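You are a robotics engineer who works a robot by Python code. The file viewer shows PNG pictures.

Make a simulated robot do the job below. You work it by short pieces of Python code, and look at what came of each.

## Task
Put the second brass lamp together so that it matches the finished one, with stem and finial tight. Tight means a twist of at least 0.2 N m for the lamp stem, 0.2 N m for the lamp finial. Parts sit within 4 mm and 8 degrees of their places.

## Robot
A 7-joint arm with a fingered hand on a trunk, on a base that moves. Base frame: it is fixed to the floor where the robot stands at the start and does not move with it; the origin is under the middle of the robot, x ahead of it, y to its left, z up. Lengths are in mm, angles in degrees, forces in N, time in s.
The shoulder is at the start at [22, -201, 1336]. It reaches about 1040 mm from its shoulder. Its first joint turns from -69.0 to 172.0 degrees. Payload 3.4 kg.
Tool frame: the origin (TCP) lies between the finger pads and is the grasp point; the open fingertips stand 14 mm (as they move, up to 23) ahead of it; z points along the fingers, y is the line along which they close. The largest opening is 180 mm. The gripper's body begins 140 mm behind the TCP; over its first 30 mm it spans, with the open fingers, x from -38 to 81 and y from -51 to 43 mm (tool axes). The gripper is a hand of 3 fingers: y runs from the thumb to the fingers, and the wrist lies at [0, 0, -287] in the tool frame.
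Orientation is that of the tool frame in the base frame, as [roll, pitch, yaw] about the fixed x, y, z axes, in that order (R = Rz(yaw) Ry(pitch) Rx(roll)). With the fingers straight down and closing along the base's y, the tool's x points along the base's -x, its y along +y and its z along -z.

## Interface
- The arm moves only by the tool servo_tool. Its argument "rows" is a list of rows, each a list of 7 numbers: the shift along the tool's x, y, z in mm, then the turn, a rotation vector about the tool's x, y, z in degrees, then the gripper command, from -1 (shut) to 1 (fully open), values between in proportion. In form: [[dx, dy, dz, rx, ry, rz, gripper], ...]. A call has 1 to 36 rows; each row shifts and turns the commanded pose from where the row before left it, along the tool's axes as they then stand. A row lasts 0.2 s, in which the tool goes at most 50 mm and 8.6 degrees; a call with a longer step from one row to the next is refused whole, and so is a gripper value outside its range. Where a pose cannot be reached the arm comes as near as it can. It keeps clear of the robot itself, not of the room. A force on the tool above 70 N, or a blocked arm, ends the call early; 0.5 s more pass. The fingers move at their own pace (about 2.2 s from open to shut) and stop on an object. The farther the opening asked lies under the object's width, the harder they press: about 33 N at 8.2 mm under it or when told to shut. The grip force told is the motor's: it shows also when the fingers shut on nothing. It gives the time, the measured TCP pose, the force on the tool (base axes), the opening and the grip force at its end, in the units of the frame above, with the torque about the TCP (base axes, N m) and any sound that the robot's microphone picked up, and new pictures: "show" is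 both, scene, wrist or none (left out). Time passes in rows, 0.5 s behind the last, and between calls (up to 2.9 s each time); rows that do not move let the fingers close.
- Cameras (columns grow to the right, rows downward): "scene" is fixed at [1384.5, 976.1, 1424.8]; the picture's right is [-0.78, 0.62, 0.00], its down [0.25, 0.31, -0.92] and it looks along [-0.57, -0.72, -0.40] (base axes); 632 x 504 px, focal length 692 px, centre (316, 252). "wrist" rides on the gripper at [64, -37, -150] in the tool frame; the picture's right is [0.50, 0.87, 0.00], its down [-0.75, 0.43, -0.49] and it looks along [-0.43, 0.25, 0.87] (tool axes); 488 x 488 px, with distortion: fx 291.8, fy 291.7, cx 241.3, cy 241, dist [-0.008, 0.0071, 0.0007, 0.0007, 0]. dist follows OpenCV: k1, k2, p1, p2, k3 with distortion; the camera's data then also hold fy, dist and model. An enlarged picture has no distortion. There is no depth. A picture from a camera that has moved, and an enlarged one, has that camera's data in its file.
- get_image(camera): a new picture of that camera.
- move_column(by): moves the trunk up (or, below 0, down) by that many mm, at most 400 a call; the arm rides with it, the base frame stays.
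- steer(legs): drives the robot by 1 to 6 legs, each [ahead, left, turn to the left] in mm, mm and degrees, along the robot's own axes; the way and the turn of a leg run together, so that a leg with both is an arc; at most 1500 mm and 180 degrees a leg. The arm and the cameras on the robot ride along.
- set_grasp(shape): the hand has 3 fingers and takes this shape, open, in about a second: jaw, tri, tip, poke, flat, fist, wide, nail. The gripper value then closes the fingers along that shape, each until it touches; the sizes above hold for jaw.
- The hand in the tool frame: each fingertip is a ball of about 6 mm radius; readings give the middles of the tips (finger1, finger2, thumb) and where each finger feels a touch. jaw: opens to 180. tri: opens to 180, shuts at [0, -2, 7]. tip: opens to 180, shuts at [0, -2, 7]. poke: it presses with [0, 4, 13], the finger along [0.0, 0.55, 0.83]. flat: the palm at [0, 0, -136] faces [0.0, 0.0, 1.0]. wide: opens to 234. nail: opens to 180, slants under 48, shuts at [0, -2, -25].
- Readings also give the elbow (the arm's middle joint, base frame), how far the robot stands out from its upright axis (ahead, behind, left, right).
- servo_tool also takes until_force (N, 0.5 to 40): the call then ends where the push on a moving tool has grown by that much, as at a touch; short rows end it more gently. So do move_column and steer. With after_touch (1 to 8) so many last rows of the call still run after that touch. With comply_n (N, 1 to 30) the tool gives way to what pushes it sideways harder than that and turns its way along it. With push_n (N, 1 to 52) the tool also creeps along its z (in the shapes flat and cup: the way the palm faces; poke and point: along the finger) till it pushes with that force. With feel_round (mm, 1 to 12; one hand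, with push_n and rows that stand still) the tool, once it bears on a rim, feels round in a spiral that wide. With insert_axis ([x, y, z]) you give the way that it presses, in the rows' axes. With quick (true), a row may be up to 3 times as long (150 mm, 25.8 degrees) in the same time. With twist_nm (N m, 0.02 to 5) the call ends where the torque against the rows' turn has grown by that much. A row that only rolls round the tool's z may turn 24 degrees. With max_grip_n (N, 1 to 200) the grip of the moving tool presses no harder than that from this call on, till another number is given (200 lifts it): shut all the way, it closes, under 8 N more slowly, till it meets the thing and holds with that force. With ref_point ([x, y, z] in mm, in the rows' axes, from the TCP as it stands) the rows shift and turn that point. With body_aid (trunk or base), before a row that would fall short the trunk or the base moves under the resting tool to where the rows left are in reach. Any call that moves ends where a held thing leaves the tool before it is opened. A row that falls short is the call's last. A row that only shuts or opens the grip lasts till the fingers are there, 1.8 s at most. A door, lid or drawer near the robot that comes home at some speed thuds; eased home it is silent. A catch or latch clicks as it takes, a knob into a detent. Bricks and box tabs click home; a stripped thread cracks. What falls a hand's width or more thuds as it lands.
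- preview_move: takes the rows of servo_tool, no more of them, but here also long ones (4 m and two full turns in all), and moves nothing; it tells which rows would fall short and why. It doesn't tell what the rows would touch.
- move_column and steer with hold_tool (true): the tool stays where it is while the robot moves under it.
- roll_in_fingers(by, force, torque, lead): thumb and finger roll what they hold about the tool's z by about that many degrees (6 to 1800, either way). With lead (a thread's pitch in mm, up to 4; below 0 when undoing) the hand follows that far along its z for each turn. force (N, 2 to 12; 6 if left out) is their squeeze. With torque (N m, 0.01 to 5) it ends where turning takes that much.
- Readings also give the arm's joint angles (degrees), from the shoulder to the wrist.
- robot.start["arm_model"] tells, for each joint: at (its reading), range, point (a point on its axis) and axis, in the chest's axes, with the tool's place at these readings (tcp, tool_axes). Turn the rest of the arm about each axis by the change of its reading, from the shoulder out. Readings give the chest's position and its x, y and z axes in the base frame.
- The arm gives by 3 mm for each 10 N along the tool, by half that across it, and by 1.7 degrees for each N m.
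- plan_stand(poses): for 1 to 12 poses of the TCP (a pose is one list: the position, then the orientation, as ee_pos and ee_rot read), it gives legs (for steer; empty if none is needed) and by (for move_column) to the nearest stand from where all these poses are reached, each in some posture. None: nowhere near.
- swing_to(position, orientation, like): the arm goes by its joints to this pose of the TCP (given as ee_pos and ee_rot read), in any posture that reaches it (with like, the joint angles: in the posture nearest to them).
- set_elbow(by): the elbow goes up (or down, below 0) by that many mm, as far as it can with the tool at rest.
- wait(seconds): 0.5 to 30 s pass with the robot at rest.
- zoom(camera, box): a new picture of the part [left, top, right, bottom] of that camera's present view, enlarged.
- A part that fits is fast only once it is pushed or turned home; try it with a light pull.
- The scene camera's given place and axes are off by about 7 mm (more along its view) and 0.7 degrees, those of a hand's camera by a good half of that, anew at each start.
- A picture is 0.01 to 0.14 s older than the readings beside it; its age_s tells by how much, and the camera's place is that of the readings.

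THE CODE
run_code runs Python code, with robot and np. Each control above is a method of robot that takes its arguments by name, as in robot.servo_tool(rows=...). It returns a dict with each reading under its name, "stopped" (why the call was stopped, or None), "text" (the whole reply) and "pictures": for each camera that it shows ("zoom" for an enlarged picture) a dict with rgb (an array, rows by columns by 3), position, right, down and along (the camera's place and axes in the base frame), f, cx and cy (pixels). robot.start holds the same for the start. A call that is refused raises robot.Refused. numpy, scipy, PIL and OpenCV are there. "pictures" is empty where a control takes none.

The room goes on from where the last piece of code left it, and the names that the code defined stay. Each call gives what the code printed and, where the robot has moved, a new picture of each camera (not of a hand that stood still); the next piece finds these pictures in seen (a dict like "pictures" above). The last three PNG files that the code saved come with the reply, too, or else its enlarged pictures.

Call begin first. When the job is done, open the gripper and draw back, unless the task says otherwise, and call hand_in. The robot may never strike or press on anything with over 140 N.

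Request:
begin()

```text
The code runs in /workdir/runs/start0.
time_s: 0.0
ee_pos: [356.2, -550.5, 1109.9]
ee_rot: [-180.0, -0.1, -179.9]
contact_force: [0.5, 0.6, -0.3]
ft_torque: [0.01, 0.02, 0.02]
width: 180.0
grasp_force: 0.0
shape: jaw
fingertips: [[82.9, 48.0, 6.7], [-82.9, 48.5, 7.6], [0.2, -96.0, 7.7]]
joint angles: [75.7, 99.5, -66.6, 121.0, 96.4, -96.6, -67.7]
elbow: [-9.7, -588.0, 1356.9]
trunk travel left (down, up): [-442.0, 101.0]
robot x, y, heading: [1.3, -0.5, 0.2]
stands out: [448.0, 258.0, 239.0, 664.0]
chest position: [3.7, -9.0, 1333.7]
chest axes: [[1.0, 0.0, -0.0069], [0.0, 1.0, 0.0063], [0.0069, -0.0063, 1.0]]
at 0 s; pictures: scene, wrist
```

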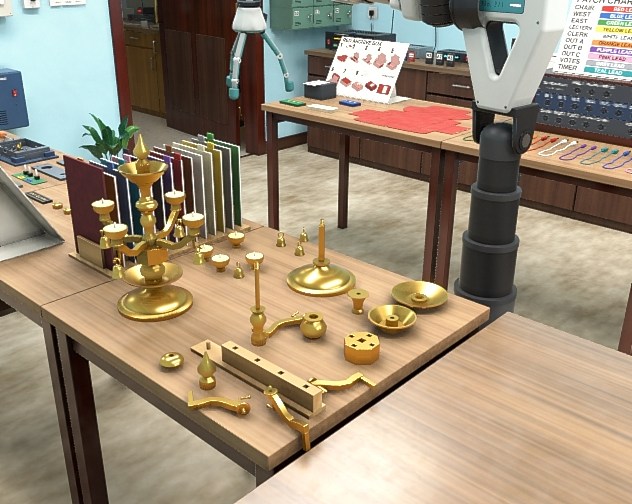

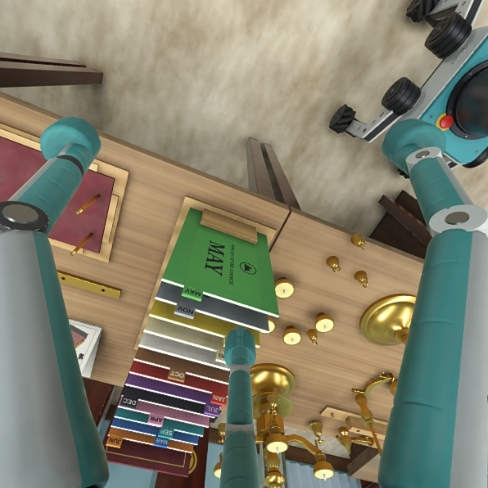

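```python
import numpy as np, json
from PIL import Image
print({k:v for k,v in robot.start.items() if k not in('pictures','text')})
print(robot.start['text'])
def save(p,name):
    Image.fromarray(np.asarray(p['rgb']).astype('uint8')).save(name)
r=robot.zoom(camera='scene',box=[70,120,230,330]); save(r['pictures']['zoom'],'z1.png'); print(r['pictures']['zoom']['rgb'].shape, {k:v for k,v in r['pictures']['zoom'].items() if k!='rgb'})
r=robot.zoom(camera='scene',box=[180,200,460,380]); save(r['pictures']['zoom'],'z2.png')
r=robot.zoom(camera='scene',box=[150,300,390,460]); save(r['pictures']['zoom'],'z3.png')
```

```text
{'stopped': None, 'time_s': 0.0, 'ee_pos': [356.2, -550.5, 1109.9], 'ee_rot': [-180.0, -0.1, -179.9], 'contact_force': [0.5, 0.6, -0.3], 'ft_torque': [0.01, 0.02, 0.02], 'width': 180.0, 'grasp_force': 0.0, 'shape': 'jaw', 'fingertips': [[82.9, 48.0, 6.7], [-82.9, 48.5, 7.6], [0.2, -96.0, 7.7]], 'joint angles': [75.7, 99.5, -66.6, 121.0, 96.4, -96.6, -67.7], 'elbow': [-9.7, -588.0, 1356.9], 'trunk travel left (down, up)': [-442.0, 101.0], 'robot x, y, heading': [1.3, -0.5, 0.2], 'stands out': [448.0, 258.0, 239.0, 664.0], 'chest position': [3.7, -9.0, 1333.7], 'chest axes': [[1.0, 0.0, -0.0069], [0.0, 1.0, 0.0063], [0.0069, -0.0063, 1.0]], 'arm_model': {'at': [75.73, 99.51, -66.55, 121.01, 96.38, -96.65, -67.71], 'range': [[-66.0, 170.0], [-23.0, 147.0], [-147.0, 147.0], [2.0, 144.0], [-164.0, 164.0], [-115.0, 115.0], [-172.0, 172.0]], 'point': [[18.5, -117.6, 1.3], [18.5, -192.5, 1.8], [0.0, -306.3, 7.2], [-11.8, -576.7, 25.1], [104.3, -563.3, 42.4], [351.2, -533.1, 71.6], [351.6, -533.8, 16.7]], 'axis': [[0.0, -1.0, 0.0063], [-0.2454, -0.0061, -0.9694], [-0.1601, -0.986, 0.0468], [-0.1553, 0.072, 0.9852], [0.918, 0.379, 0.117], [0.38, -0.9249, 0.0146], [0.0067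, -0.013, -0.9999]], 'slides': [False, False, False, False, False, False, False], 'tcp': [353.1, -536.8, -215.5], 'tool_axes': [[-1.0, -0.0009, -0.0067], [-0.0008, 0.9999, -0.013], [0.0067, -0.013, -0.9999]]}}
time_s: 0.0
ee_pos: [356.2, -550.5, 1109.9]
ee_rot: [-180.0, -0.1, -179.9]
contact_force: [0.5, 0.6, -0.3]
ft_torque: [0.01, 0.02, 0.02]
width: 180.0
grasp_force: 0.0
shape: jaw
fingertips: [[82.9, 48.0, 6.7], [-82.9, 48.5, 7.6], [0.2, -96.0, 7.7]]
joint angles: [75.7, 99.5, -66.6, 121.0, 96.4, -96.6, -67.7]
elbow: [-9.7, -588.0, 1356.9]
trunk travel left (down, up): [-442.0, 101.0]
robot x, y, heading: [1.3, -0.5, 0.2]
stands out: [448.0, 258.0, 239.0, 664.0]
chest position: [3.7, -9.0, 1333.7]
chest axes: [[1.0, 0.0, -0.0069], [0.0, 1.0, 0.0063], [0.0069, -0.0063, 1.0]]
(504, 632, 3) {'position': array([1384.5,  976.1, 1424.8]), 'right': array([-0.7811,  0.6245,  0.    ]), 'down': array([ 0.2467,  0.3085, -0.9187]), 'along': array([-0.5737, -0.7175, -0.395 ]), 'f': 1661.7, 'cx': 714.4, 'cy': 316.8, 'age_s': 0.082}
at 0 s; pictures: z1.png, z2.png, z3.png
```

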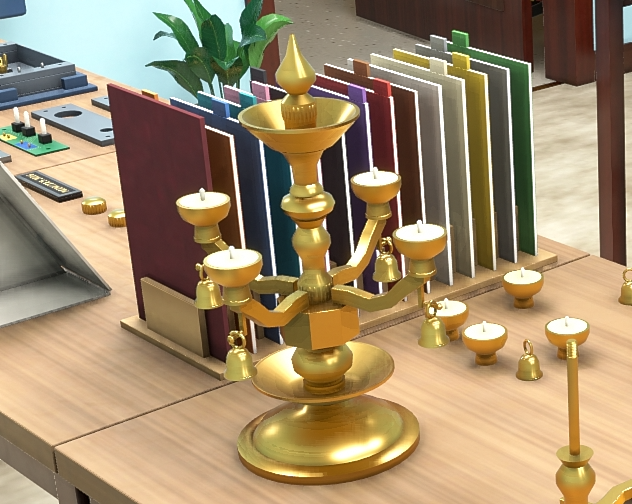

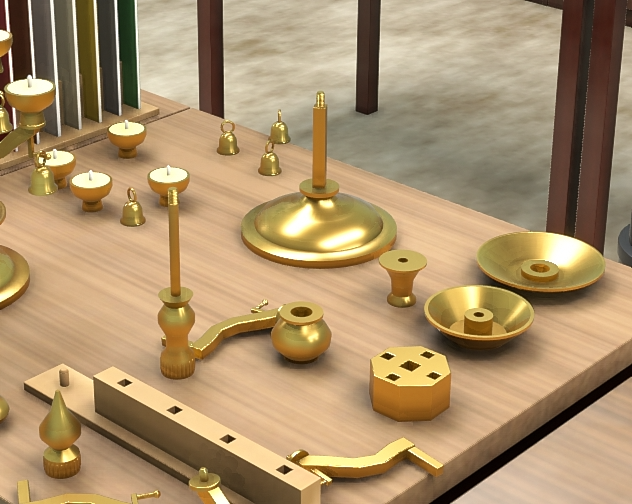

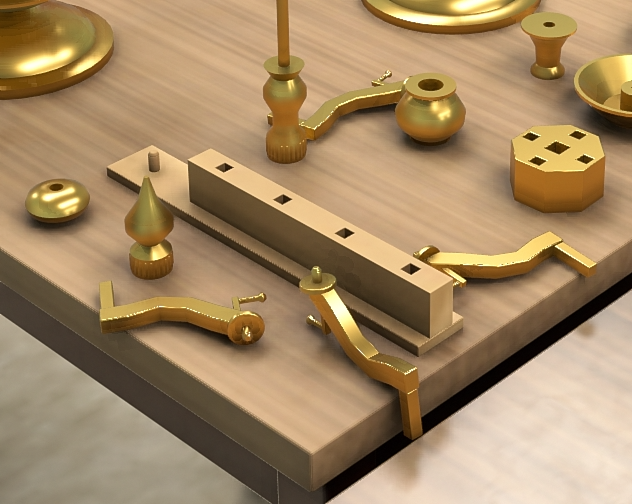

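```python
r=robot.zoom(camera='scene',box=[90,130,215,230]); save(r['pictures']['zoom'],'z1.png')
r=robot.zoom(camera='scene',box=[90,190,215,290]); save(r['pictures']['zoom'],'z2.png')
r=robot.zoom(camera='scene',box=[90,230,215,330]); save(r['pictures']['zoom'],'z3.png')
```

```text
at 0 s; pictures: z1.png, z2.png, z3.png
```

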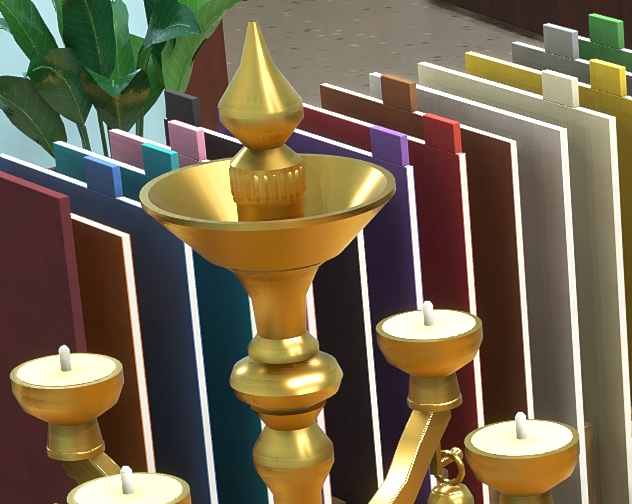

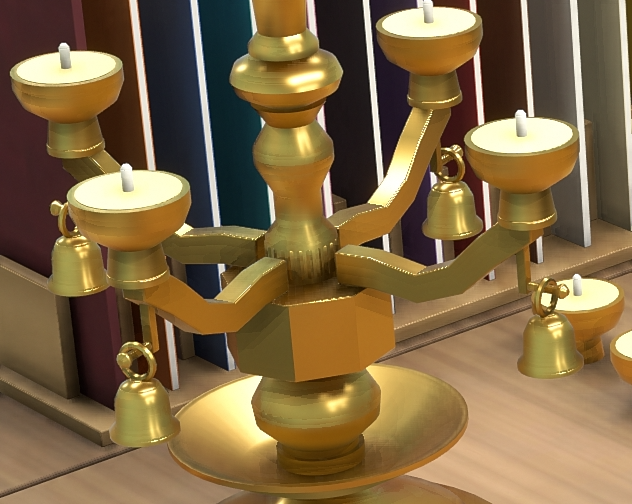

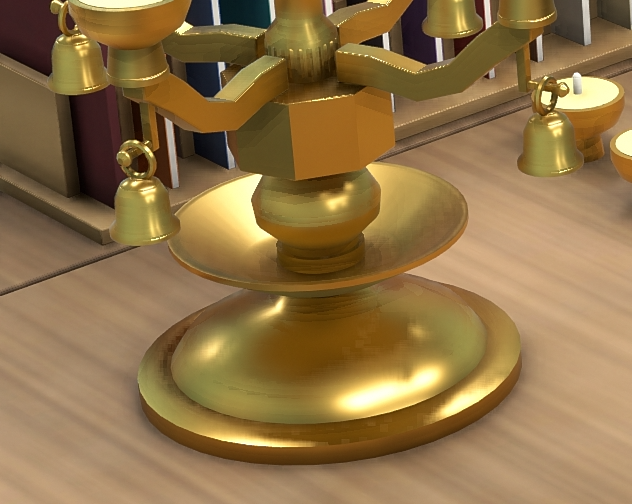

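```python
r=robot.zoom(camera='scene',box=[190,210,315,310]); save(r['pictures']['zoom'],'z1.png')
r=robot.zoom(camera='scene',box=[330,270,455,370]); save(r['pictures']['zoom'],'z2.png')
r=robot.zoom(camera='scene',box=[225,270,350,370]); save(r['pictures']['zoom'],'z3.png')
```

```text
at 0 s; pictures: z1.png, z2.png, z3.png
```

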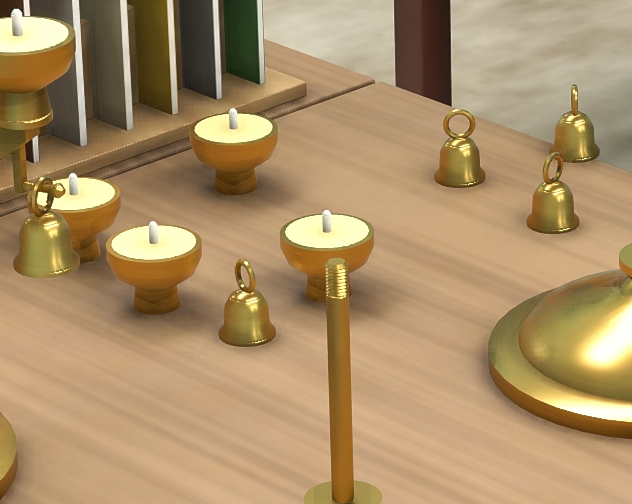

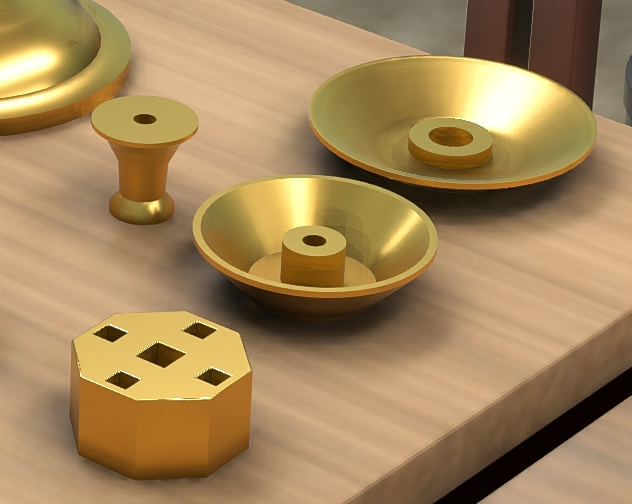

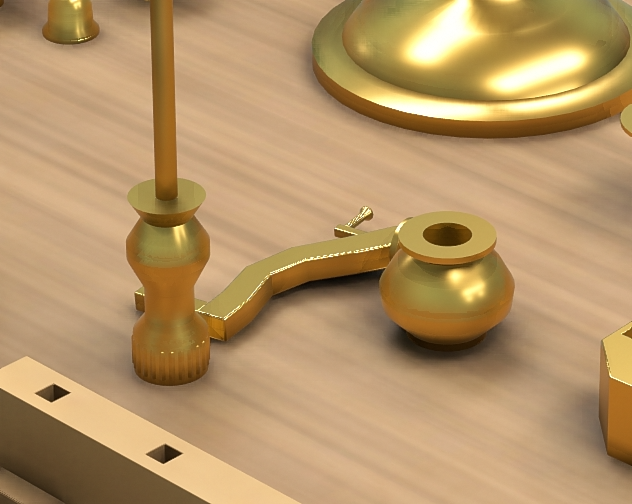

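```python
r=robot.zoom(camera='scene',box=[150,330,275,430]); save(r['pictures']['zoom'],'z1.png')
r=robot.zoom(camera='scene',box=[255,355,380,455]); save(r['pictures']['zoom'],'z2.png')
r=robot.zoom(camera='scene',box=[260,205,385,305]); save(r['pictures']['zoom'],'z3.png')
```

```text
at 0 s; pictures: z1.png, z2.png, z3.png
```

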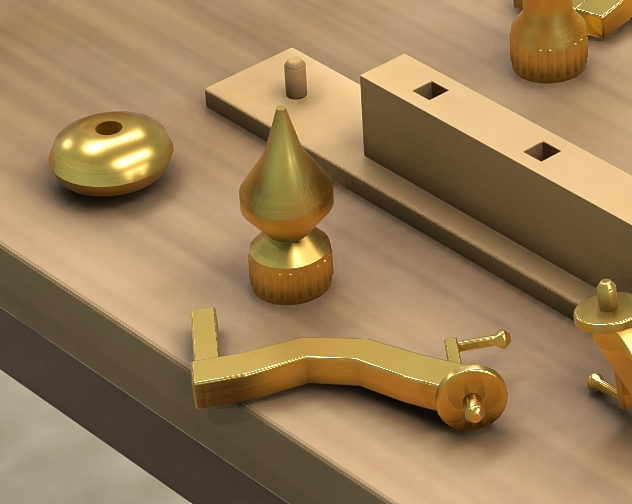

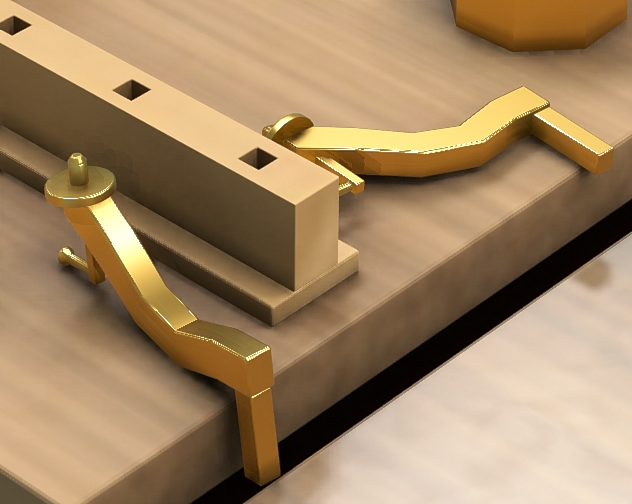

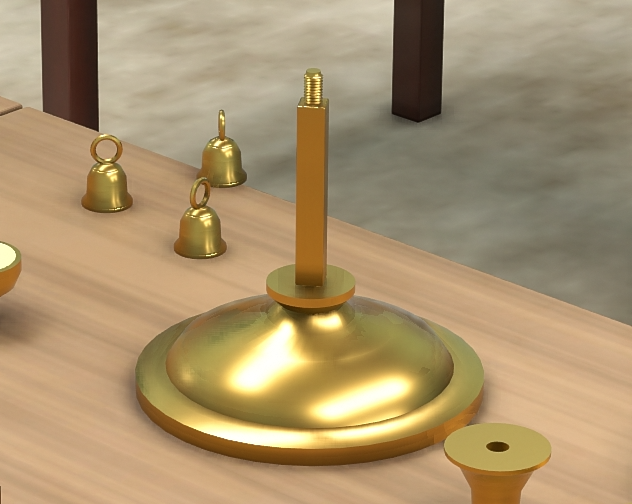

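```python
import time, cv2
from scipy.spatial.transform import Rotation as Rot
def ray(p,u,v):
    if 'dist' in p and p['dist'] is not None:
        K=np.array([[p['f'],0,p['cx']],[0,p.get('fy',p['f']),p['cy']],[0,0,1]])
        xy=cv2.undistortPoints(np.array([[[u,v]]],float),K,np.array(p['dist'],float))[0,0]
    else:
        xy=((u-p['cx'])/p['f'],(v-p['cy'])/p['f'])
    d=np.array(p['along'])+xy[0]*np.array(p['right'])+xy[1]*np.array(p['down'])
    return np.array(p['position'],float),d/np.linalg.norm(d)
def onz(p,u,v,z):
    o,d=ray(p,u,v); return o+d*(z-o[2])/d[2]
def tri(obs):
    A=np.zeros((3,3));b=np.zeros(3);rs=[]
    for p,u,v in obs:
        o,d=ray(p,u,v); M=np.eye(3)-np.outer(d,d); A+=M;b+=M@o; rs.append((o,M))
    x=np.linalg.solve(A,b)
    return x,[round(float(np.linalg.norm(M@(x-o))),2) for o,M in rs]
def proj(p,X):
    X=np.atleast_2d(np.array(X,float))-np.array(p['position'])
    c=np.stack([X@np.array(p['right']),X@np.array(p['down']),X@np.array(p['along'])],1)
    if 'dist' in p and p['dist'] is not None:
        K=np.array([[p['f'],0,p['cx']],[0,p.get('fy',p['f']),p['cy']],[0,0,1]])
        return cv2.projectPoints(c,np.zeros(3),np.zeros(3),K,np.array(p['dist'],float))[0][:,0]
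    return np.stack([p['cx']+p['f']*c[:,0]/c[:,2],p['cy']+p['f']*c[:,1]/c[:,2]],1)
S0=robot.start['pictures']['scene'];W0=robot.start['pictures']['wrist']
print({k:v for k,v in W0.items() if k!='rgb'})
print({k:v for k,v in S0.items() if k!='rgb'})
print(tri([(S0,236,234),(W0,284,287)]))
print(tri([(S0,264.5,226),(W0,290,209)]))
print(tri([(S0,255,255),(W0,324,322)]))
r=robot.zoom(camera='wrist',box=[244,200,444,400]); save(r['pictures']['zoom'],'z1.png');print(r['pictures']['zoom']['rgb'].shape,{k:v for k,v in r['pictures']['zoom'].items() if k!='rgb'})
```

```text
{'position': array([ 291.6, -587.7, 1260.1]), 'right': array([-5.013e-01,  8.653e-01,  3.000e-04]), 'down': array([0.7532, 0.4362, 0.4923]), 'along': array([ 0.4258,  0.247 , -0.8704]), 'f': 291.8, 'cx': 241.3, 'cy': 241.0, 'fy': 291.7, 'dist': array([-0.008 ,  0.0071,  0.0007,  0.0007,  0.    ]), 'model': 'radial', 'age_s': 0.025}
{'position': array([1384.5,  976.1, 1424.8]), 'right': array([-0.7811,  0.6245,  0.    ]), 'down': array([ 0.2467,  0.3085, -0.9187]), 'along': array([-0.5737, -0.7175, -0.395 ]), 'f': 692.4, 'cx': 316.0, 'cy': 252.0, 'age_s': 0.082}
(array([ 566.97352179, -339.91099188,  809.08304409]), [8.08, 8.08])
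(array([ 434.28957703, -412.80670201,  776.76960082]), [8.47, 8.47])
(array([ 600.79272254, -212.51551636,  807.64065912]), [6.03, 6.03])
(488, 488, 3) {'position': array([ 291.6, -587.7, 1260.1]), 'right': array([-5.013e-01,  8.653e-01,  3.000e-04]), 'down': array([0.7532, 0.4362, 0.4923]), 'along': array([ 0.4258,  0.247 , -0.8704]), 'f': 710.8, 'cx': -6.4, 'cy': 100.2, 'age_s': 0.025}
at 0 s; pictures: z1.png
```

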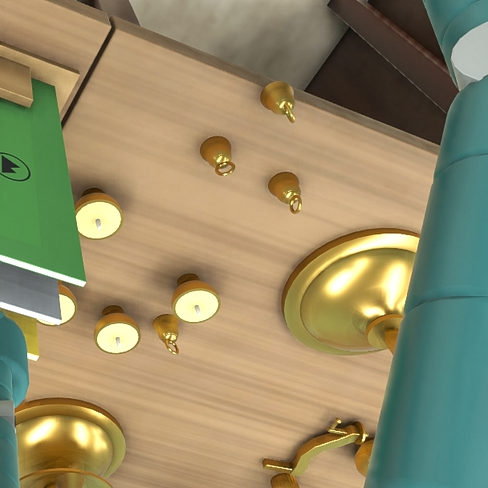

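```python
T=772
pts=dict(base2=(321,280),base1=(155,303),dishL=(419,301),dishS=(392,326),trumpet=(358,311),hub=(362,356),ball=(313,334),stem=(259,342),bead=(171,364),finial=(207,385),
 rackA=(191,351),rackB=(326,409),cup1=(236,246),cup2=(255,269),cup3=(220,270),cup4=(205,260),bell1=(281,245),bell2=(299,254),bell3=(304,240),bell4=(239,276),
 cornerNear=(271,457),cornerRobotL=(490,309),cornerRobotR=(264.5,226),cornerFarR=(41,307),arm1=(220,407),arm2=(290,420),arm3=(345,385),arm4=(285,325),table2=(510,311))
for k,(u,v) in pts.items(): print(k,onz(S0,u,v,T).round())
```

```text
base2 [524. -82. 772.]
base1 [ 857. -209.  772.]
dishL [430. 121. 772.]
dishS [547. 161. 772.]
trumpet [557.  75. 772.]
hub [664. 205. 772.]
ball [683.  90. 772.]
stem [779.  51. 772.]
bead [940.  17. 772.]
finial [924. 112. 772.]
rackA [892.   1. 772.]
rackB [812. 285. 772.]
cup1 [ 565. -360.  772.]
cup2 [ 605. -220.  772.]
cup3 [ 669. -265.  772.]
cup4 [ 667. -334.  772.]
bell1 [ 476. -297.  772.]
bell2 [ 475. -225.  772.]
bell3 [ 412. -287.  772.]
bell4 [ 653. -211.  772.]
cornerNear [944. 324. 772.]
cornerRobotL [345. 234. 772.]
cornerRobotR [ 434. -428.  772.]
cornerFarR [1044. -337.  772.]
arm1 [939. 177. 772.]
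arm2 [873. 272. 772.]
arm3 [746. 254. 772.]
arm4 [704.  30. 772.]
table2 [320. 264. 772.]
at 0 s; pictures: none, as the robot has not moved
```

```python
import pickle
ST={'r':robot.start,'g':1.0}
def Rof(e): return Rot.from_euler('xyz',e,degrees=True).as_matrix()
def eul(R): return Rot.from_matrix(R).as_euler('xyz',degrees=True)
def cur(): r=ST['r']; return np.array(r['ee_pos'],float),Rof(r['ee_rot'])
def Rz(a): return Rot.from_euler('z',a,degrees=True).as_matrix()
def Rax(v,a): v=np.array(v,float); return Rot.from_rotvec(v/np.linalg.norm(v)*np.radians(a)).as_matrix()
R0=np.diag([-1.,1,-1])
def down(yaw=0): return Rz(yaw)@R0
def seg(p0,Ra,p1,Rb,g,step=40,ang=7.5,n=None):
    rv=Rot.from_matrix(Ra.T@Rb).as_rotvec()
    if n is None: n=int(max(1,np.ceil(np.linalg.norm(p1-p0)/step),np.ceil(np.degrees(np.linalg.norm(rv))/ang)))
    rows=[]
    for i in range(n):
        Ri=Ra@Rot.from_rotvec(rv*i/n).as_matrix()
        d=Ri.T@((p1-p0)/n)
        rows.append([*map(float,d),*map(float,np.degrees(rv)/n),float(g)])
    return rows
def brief(r):
    print('t',r['time_s'],'pos',r['ee_pos'],'rot',r['ee_rot'],'F',r['contact_force'],'T',r['ft_torque'],'w',r['width'],'gf',r['grasp_force'],'STOP:' if r['stopped'] else '',r['stopped'] or '', r.get('sound',''))
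def call(name,quiet=False,**kw):
    r=getattr(robot,name)(**kw)
    if 'ee_pos' in r: ST['r']=r
    if not quiet: brief(r)
    return r
def go(p=None,R=None,g=None,step=40,ang=7.5,quiet=False,hold=0,**kw):
    p0,Ra=cur()
    p=p0 if p is None else np.array(p,float); R=Ra if R is None else R
    if g is None: g=ST['g']
    ST['g']=g
    rows=seg(p0,Ra,p,R,g,step,ang)+[[0,0,0,0,0,0,float(g)]]*hold
    while rows:
        r=call('servo_tool',quiet=quiet or len(rows)>36,rows=rows[:36],**kw); rows=rows[36:]
        if r['stopped']:
            if quiet or rows: brief(r)
            break
    return r
def prev(p,R):
    p0,Ra=cur()
    r=robot.preview_move(rows=seg(p0,Ra,np.array(p,float),R,ST['g'],step=120,ang=15)); print(r['text']); return r
def zline(p,u,v,xy):
    o,d=ray(p,u,v); t=np.dot(np.array(xy)-o[:2],d[:2])/np.dot(d[:2],d[:2]); return o+t*d
print(zline(S0,140.5,134.5,(857,-209)), zline(S0,322,219,(524,-82)), zline(S0,256.6,261,(779,51)))
prev([450,-250,1130],down(0))
r=go([450,-250,1130],down(0),show='both')
print(r['text'])
```

```text
[ 852.26704701 -206.87058649 1120.05707747] [522.98242816 -81.17083117 913.88487807] [777.80178691  51.78647961 934.43537391]
every row is in reach
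fingertips at the last pose, as now bent (base frame): [[366.0, -201.0, 1124.0], [532.0, -201.0, 1124.0], [449.0, -345.0, 1124.0]]
t 2.9 pos [450.0, -251.7, 1131.9] rot [-180.0, -0.1, 180.0] F [-0.1, 0.5, 0.4] T [0.01, -0.01, 0.04] w 180.0 gf 0.1   
time_s: 2.9
ee_pos: [450.0, -251.7, 1131.9]
ee_rot: [-180.0, -0.1, 180.0]
contact_force: [-0.1, 0.5, 0.4]
ft_torque: [0.01, -0.01, 0.04]
width: 180.0
grasp_force: 0.1
shape: jaw
fingertips: [[82.9, 48.0, 6.7], [-82.9, 48.5, 7.6], [0.2, -96.0, 7.7]]
joint angles: [78.8, 61.0, -62.8, 129.8, 96.7, -106.9, -21.5]
elbow: [234.5, -523.8, 1316.5]
joints allow a turn about the tool's z of: [190.0, -150.0]
trunk travel left (down, up): [-442.0, 101.0]
robot x, y, heading: [1.3, -0.5, 0.2]
stands out: [542.0, 256.0, 239.0, 607.0]
chest position: [4.3, -6.5, 1342.9]
chest axes: [[1.0, 0.0001, -0.0071], [0.0, 1.0, 0.005], [0.0071, -0.005, 1.0]]
at 3 s; pictures: scene, wrist
```

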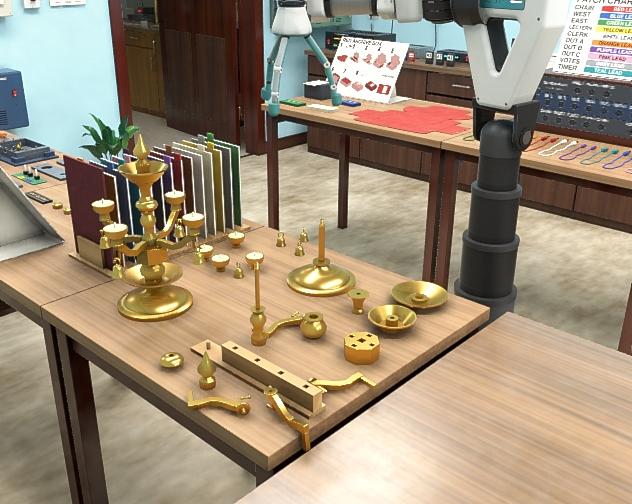

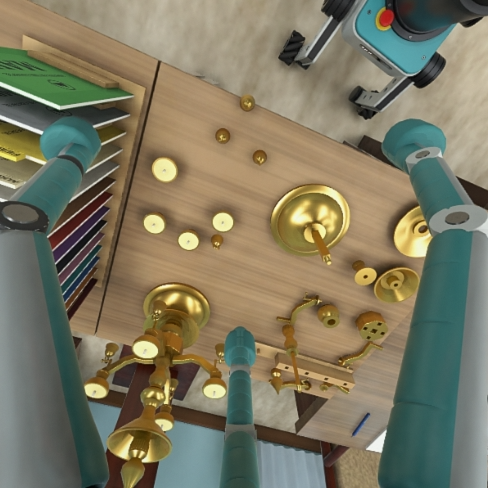

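```python
def hires(cam='wrist',n=3):
    W,H=(488,488) if cam=='wrist' else (632,504)
    tiles=[]
    for j in range(n):
        for i in range(n):
            m=4
            box=[max(0,i*W/n-m),max(0,j*H/n-m),min(W,(i+1)*W/n+m),min(H,(j+1)*H/n+m)]
            tiles.append(robot.zoom(camera=cam,box=[int(round(b)) for b in box])['pictures']['zoom'])
    f=(291.8 if cam=='wrist' else 692.4)*n; cx=(241.3 if cam=='wrist' else 316)*n; cy=(241 if cam=='wrist' else 252)*n
    out=np.zeros((H*n,W*n,3),np.uint8)
    for t in tiles:
        s=f/t['f']; M=np.array([[s,0,cx-s*t['cx']],[0,s,cy-s*t['cy']]])
        im=np.asarray(t['rgb']).astype('uint8')
        w=cv2.warpAffine(im,M,(W*n,H*n),flags=cv2.INTER_CUBIC,borderMode=cv2.BORDER_REPLICATE)
        mk=np.zeros(im.shape[:2],np.uint8); mk[1:-1,1:-1]=1
        mk=cv2.warpAffine(mk,M,(W*n,H*n),flags=cv2.INTER_NEAREST)>0
        out[mk]=w[mk]
    t=tiles[0]
    return dict(rgb=out,position=np.array(t['position']),right=np.array(t['right']),down=np.array(t['down']),along=np.array(t['along']),f=f,cx=cx,cy=cy,ee=cur(),tips=ST['r']['fingertips'])
t0=time.time()
V=[hires()]
print(time.time()-t0)
save(V[0],'z1.png')
p,R=cur(); t=V[0]
print(R.T@(t['position']-p), R.T@t['right'],R.T@t['down'],R.T@t['along'])
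p,R=np.array(robot.start['ee_pos']),Rof(robot.start['ee_rot']); t=W0
print(R.T@(t['position']-p), R.T@t['right'],R.T@t['down'],R.T@t['along'])
```

```text
11.236634254455566
[  64.26013098  -35.6        -148.98807189] [5.01199586e-01 8.65300000e-01 6.74758882e-04] [-0.75264033  0.4363     -0.49321436] [-0.42701883  0.2467      0.86985604]
[  64.92687765  -37.08719513 -150.08690987] [4.99788766e-01 8.66173615e-01 5.72296382e-04] [-0.75309979  0.43488475 -0.49361516] [-0.42774893  0.24625646  0.86965476]
at 3 s; pictures: z1.png
```

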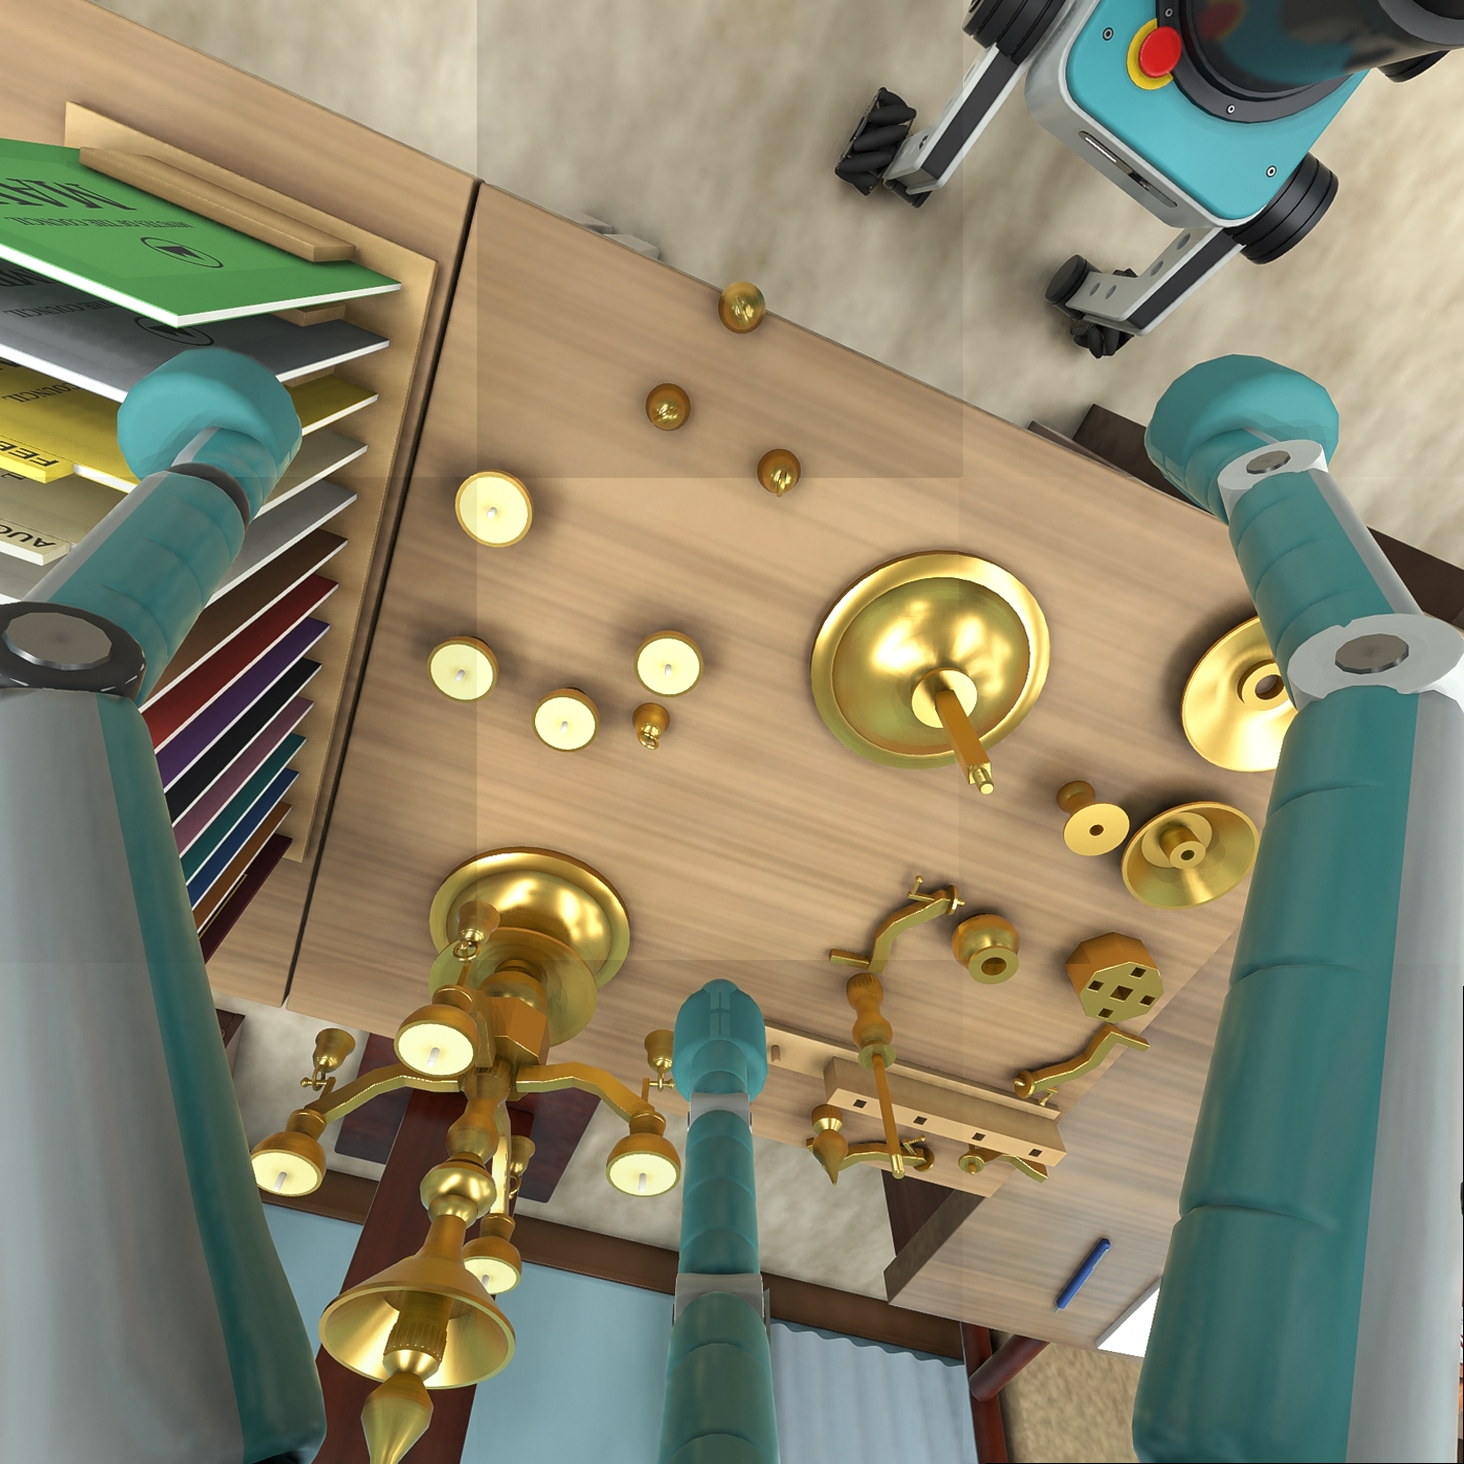

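```python
r=robot.get_image(camera='wrist'); print(r['text']); print(r['pictures']['wrist']['position'])
r=call('wait',seconds=0.5); r=call('wait',seconds=0.5)
V[0]['ee']=cur()
p,R=cur(); t=V[0]; print(R.T@(t['position']-p))
r=go([600,50,1080],down(0),hold=2)
r=call('wait',seconds=0.5)
V.append(hires())
print(proj(S0,cur()[0]))
u,v=proj(S0,cur()[0]+[0,0,70])[0]
box=[int(u-100),max(0,int(v-80)),int(u+100),max(0,int(v-80))+160]
r=robot.zoom(camera='scene',box=box); save(r['pictures']['zoom'],'z1.png')
r=go(g=-0.8,hold=3); print(r['fingertips'])
r=robot.zoom(camera='scene',box=box); save(r['pictures']['zoom'],'z2.png')
```

```text
taken
[ 386.  -287.3 1281. ]
t 3.4 pos [449.9, -251.5, 1131.9] rot [-180.0, -0.1, -179.9] F [-0.4, 0.0, 1.4] T [0.0, 0.0, -0.04] w 180.0 gf 0.1   
t 3.9 pos [449.9, -251.7, 1131.9] rot [-180.0, -0.1, -179.9] F [-0.4, 0.1, 0.7] T [-0.02, 0.0, -0.01] w 180.0 gf 0.0   
[  64.2221674   -35.4884193  -148.98813815]
t 6.7 pos [598.7, 51.8, 1076.0] rot [180.0, 0.1, 180.0] F [-0.1, 0.8, 1.4] T [0.04, 0.0, 0.0] w 180.0 gf 0.1   
t 7.2 pos [599.0, 52.6, 1077.1] rot [180.0, 0.1, 180.0] F [0.1, 0.1, 0.4] T [0.01, 0.01, 0.03] w 180.0 gf 0.1   
[[336.39024086 163.82980764]]
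t 10.8 pos [599.0, 52.4, 1077.0] rot [180.0, 0.1, 180.0] F [-0.4, -0.6, -0.8] T [0.03, -0.03, -0.01] w 18.7 gf 0.1   
[[12.6, 6.5, 7.1], [-13.1, 7.8, 7.2], [-0.2, -16.1, 6.9]]
at 11 s; pictures: scene, wrist, z1.png, z2.png
```

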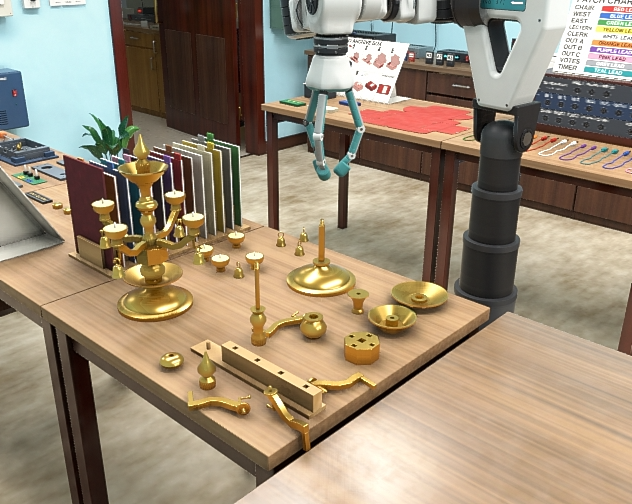

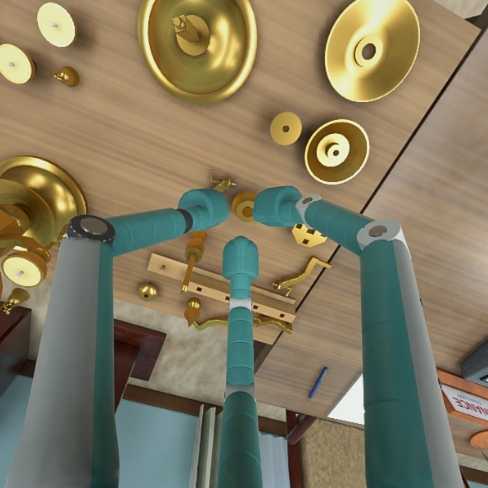

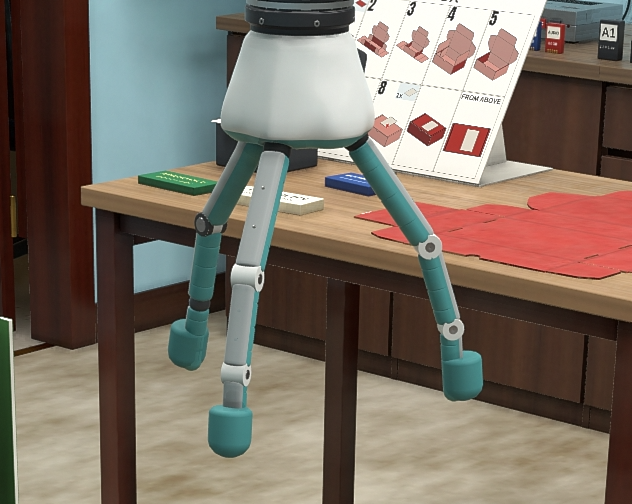

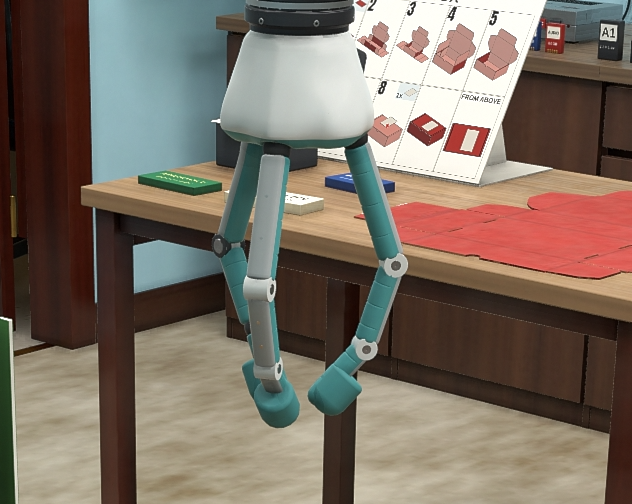

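```python
def Z(cam,box,name=None):
    p=robot.zoom(camera=cam,box=[float(b) for b in box])['pictures']['zoom']; p=dict(p); p['ee']=cur()
    if name: save(p,name)
    return p
def montage(ps,name,cols=3,scale=1.0):
    ims=[np.asarray(p['rgb'] if isinstance(p,dict) else p).astype('uint8') for p in ps]
    if scale!=1: ims=[cv2.resize(i,None,fx=scale,fy=scale,interpolation=cv2.INTER_AREA) for i in ims]
    h=max(i.shape[0] for i in ims); w=max(i.shape[1] for i in ims); rows=(len(ims)+cols-1)//cols
    out=np.zeros((h*rows,w*cols,3),np.uint8)
    for k,i in enumerate(ims): out[(k//cols)*h:(k//cols)*h+i.shape[0],(k%cols)*w:(k%cols)*w+i.shape[1]]=i
    Image.fromarray(out).save(name)
u,v=proj(S0,cur()[0]+[0,0,15])[0]
box=[u-45,v-36,u+45,v+36]
ims=[];ims2=[]
for sh in ['jaw','tip','nail']:
    call('set_grasp',shape=sh)
    r=go(g=-0.88,hold=3); print(sh,r['fingertips'])
    ims.append(Z('scene',box)); ims2.append(Z('wrist',[160,140,320,300]))
montage(ims,'z1.png',scale=0.75); montage(ims2,'z2.png')
```

```text
t 11.7 pos [599.0, 52.3, 1077.1] rot [180.0, 0.1, 180.0] F [0.3, -0.1, -0.3] T [-0.02, 0.0, 0.0] w 85.3 gf 0.1   
t 14.1 pos [599.0, 52.4, 1077.0] rot [180.0, 0.1, 180.0] F [-1.0, -0.8, -0.1] T [0.01, 0.0, -0.01] w 9.2 gf 0.0   
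jaw [[9.6, 5.8, 7.6], [-9.6, 5.7, 7.9], [-0.3, -12.1, 7.6]]
t 15.0 pos [599.0, 52.3, 1077.1] rot [180.0, 0.1, 180.0] F [-0.2, -0.9, -0.1] T [-0.02, 0.0, 0.0] w 179.5 gf 0.1   
t 18.4 pos [599.0, 52.4, 1077.0] rot [180.0, 0.1, 180.0] F [-0.4, -0.2, 0.2] T [0.01, -0.02, 0.0] w 10.2 gf 0.1   
tip [[10.0, 5.8, 7.2], [-10.0, 5.9, 7.5], [-0.2, -10.9, 6.9]]
t 19.3 pos [599.0, 52.4, 1077.1] rot [180.0, 0.1, 180.0] F [0.3, 1.1, -0.1] T [-0.03, 0.01, 0.0] w 178.2 gf 0.1   
t 22.7 pos [599.0, 52.4, 1077.0] rot [180.0, 0.1, 180.0] F [0.2, 0.2, -0.4] T [-0.02, 0.0, -0.03] w 11.1 gf 0.0   
nail [[10.4, 5.1, -24.8], [-10.6, 6.0, -24.8], [-0.3, -12.3, -25.9]]
at 23 s; pictures: scene, wrist, z1.png, z2.png
```

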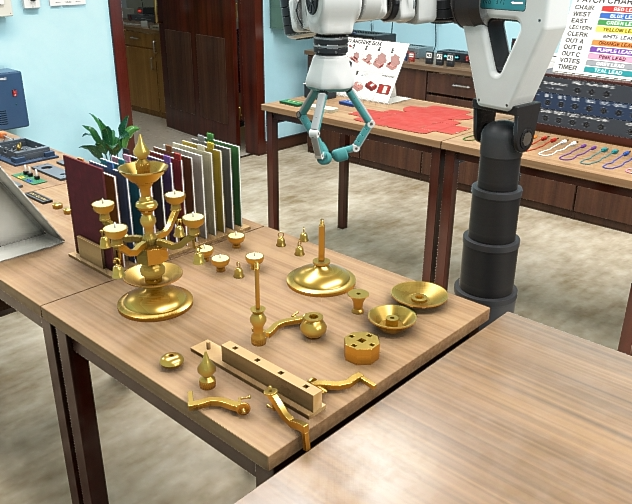

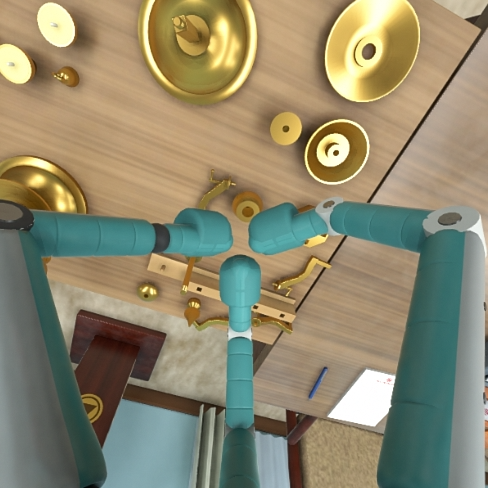

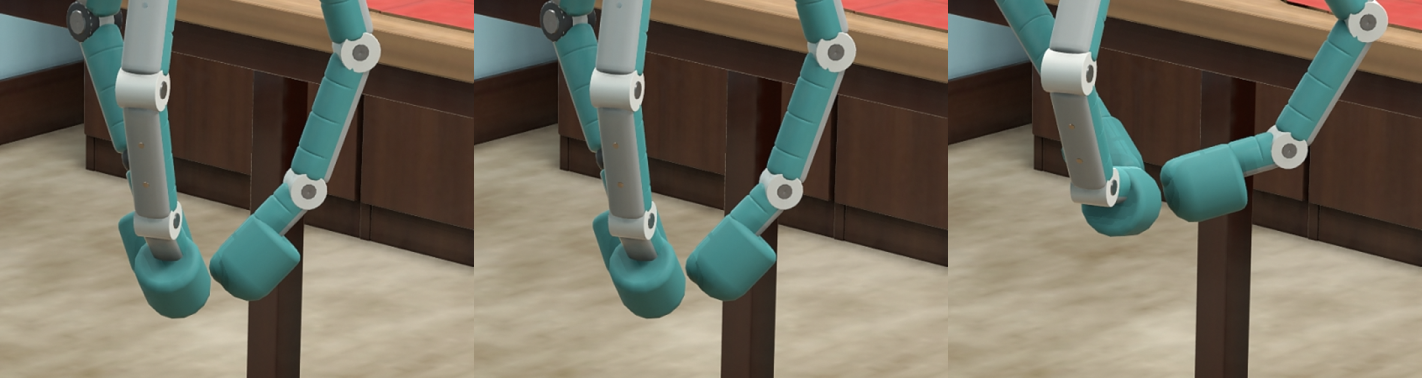

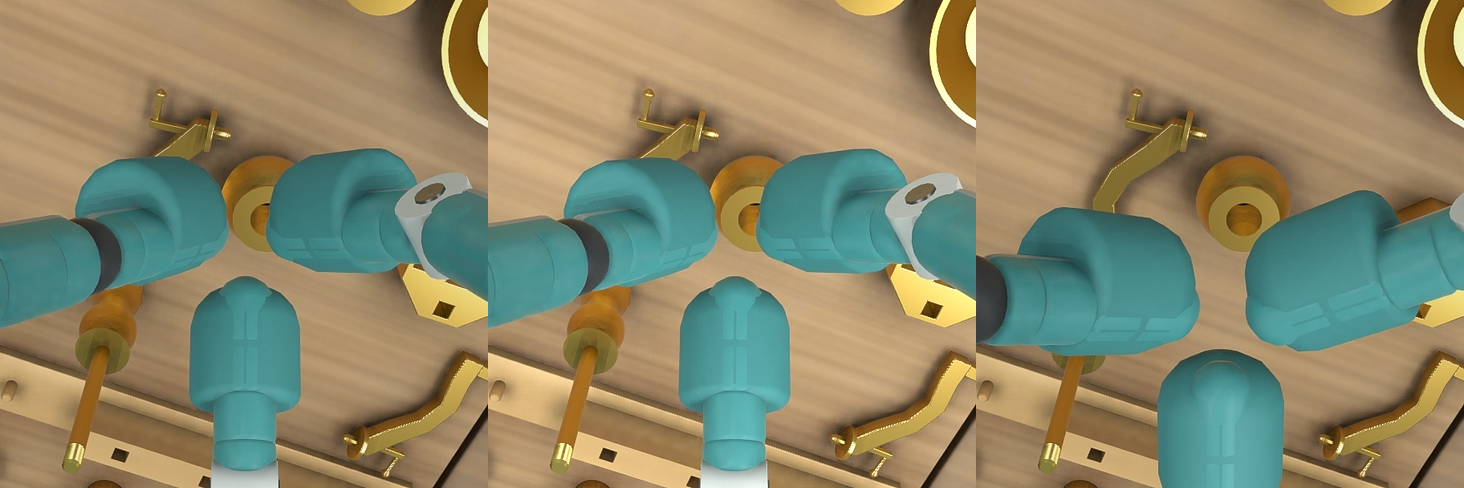

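```python
call('set_grasp',shape='jaw'); ST['g']=1.0
poses=[([560,60,1020],down(-50)),([560,-60,1060],down(-120)),([540,0,1060],down(40)),([450,-60,1020],down(90)),([480,-200,1000],down(0))]
for p,R in poses:
    r=go(p,R,hold=2,quiet=True); r=call('wait',seconds=0.6)
    V.append(hires())
    t=V[-1]; pp,RR=cur(); print((RR.T@(t['position']-pp)).round(1), (RR.T@t['along']).round(4), r['joint angles'])
montage(V[1:],'z1.png',scale=0.4)
```

```text
t 23.6 pos [599.0, 52.4, 1077.0] rot [180.0, 0.1, 180.0] F [-1.2, -0.2, 0.1] T [0.01, 0.03, 0.02] w 177.5 gf 0.0   
t 26.2 pos [560.9, 60.7, 1021.3] rot [179.9, -0.2, 129.8] F [0.2, -0.4, 0.0] T [0.02, 0.02, -0.03] w 179.7 gf 0.1   
[  65.1  -37.4 -151.7] [-0.4265  0.2466  0.8701] [79.0, 14.5, -81.0, 95.4, 79.5, -97.0, 39.6]
t 29.3 pos [558.7, -61.3, 1061.5] rot [179.8, 0.0, 60.1] F [0.2, 0.3, -0.7] T [-0.03, -0.01, 0.02] w 179.7 gf 0.0   
[  64.9  -37.6 -151.1] [-0.4246  0.2478  0.8708] [81.7, 30.2, -76.6, 106.2, 84.8, -100.9, 104.5]
t 35.0 pos [541.0, -0.3, 1060.2] rot [-179.7, 0.0, -140.1] F [0.2, -0.1, -0.5] T [-0.01, -0.04, 0.0] w 179.7 gf 0.1   
[  65.   -36.5 -150.6] [-0.4265  0.2477  0.8699] [84.4, 23.9, -80.8, 105.8, 86.2, -98.3, -48.8]
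t 37.5 pos [450.0, -59.1, 1018.4] rot [179.8, 0.1, -89.7] F [0.2, 0.4, 0.0] T [0.0, -0.02, 0.01] w 179.7 gf 0.0   
[  62.1  -37.6 -150.8] [-0.4251  0.2446  0.8715] [79.6, 36.9, -83.8, 126.8, 82.9, -95.1, -91.2]
t 41.2 pos [479.5, -201.0, 1000.4] rot [179.9, -0.2, 179.7] F [0.5, -0.7, 0.2] T [-0.01, 0.0, 0.01] w 179.7 gf 0.0   
[  64.2  -36.4 -150. ] [-0.4277  0.2443  0.8703] [75.7, 54.6, -80.8, 125.5, 81.5, -92.8, -19.7]
at 41 s; pictures: scene, wrist, z1.png
```

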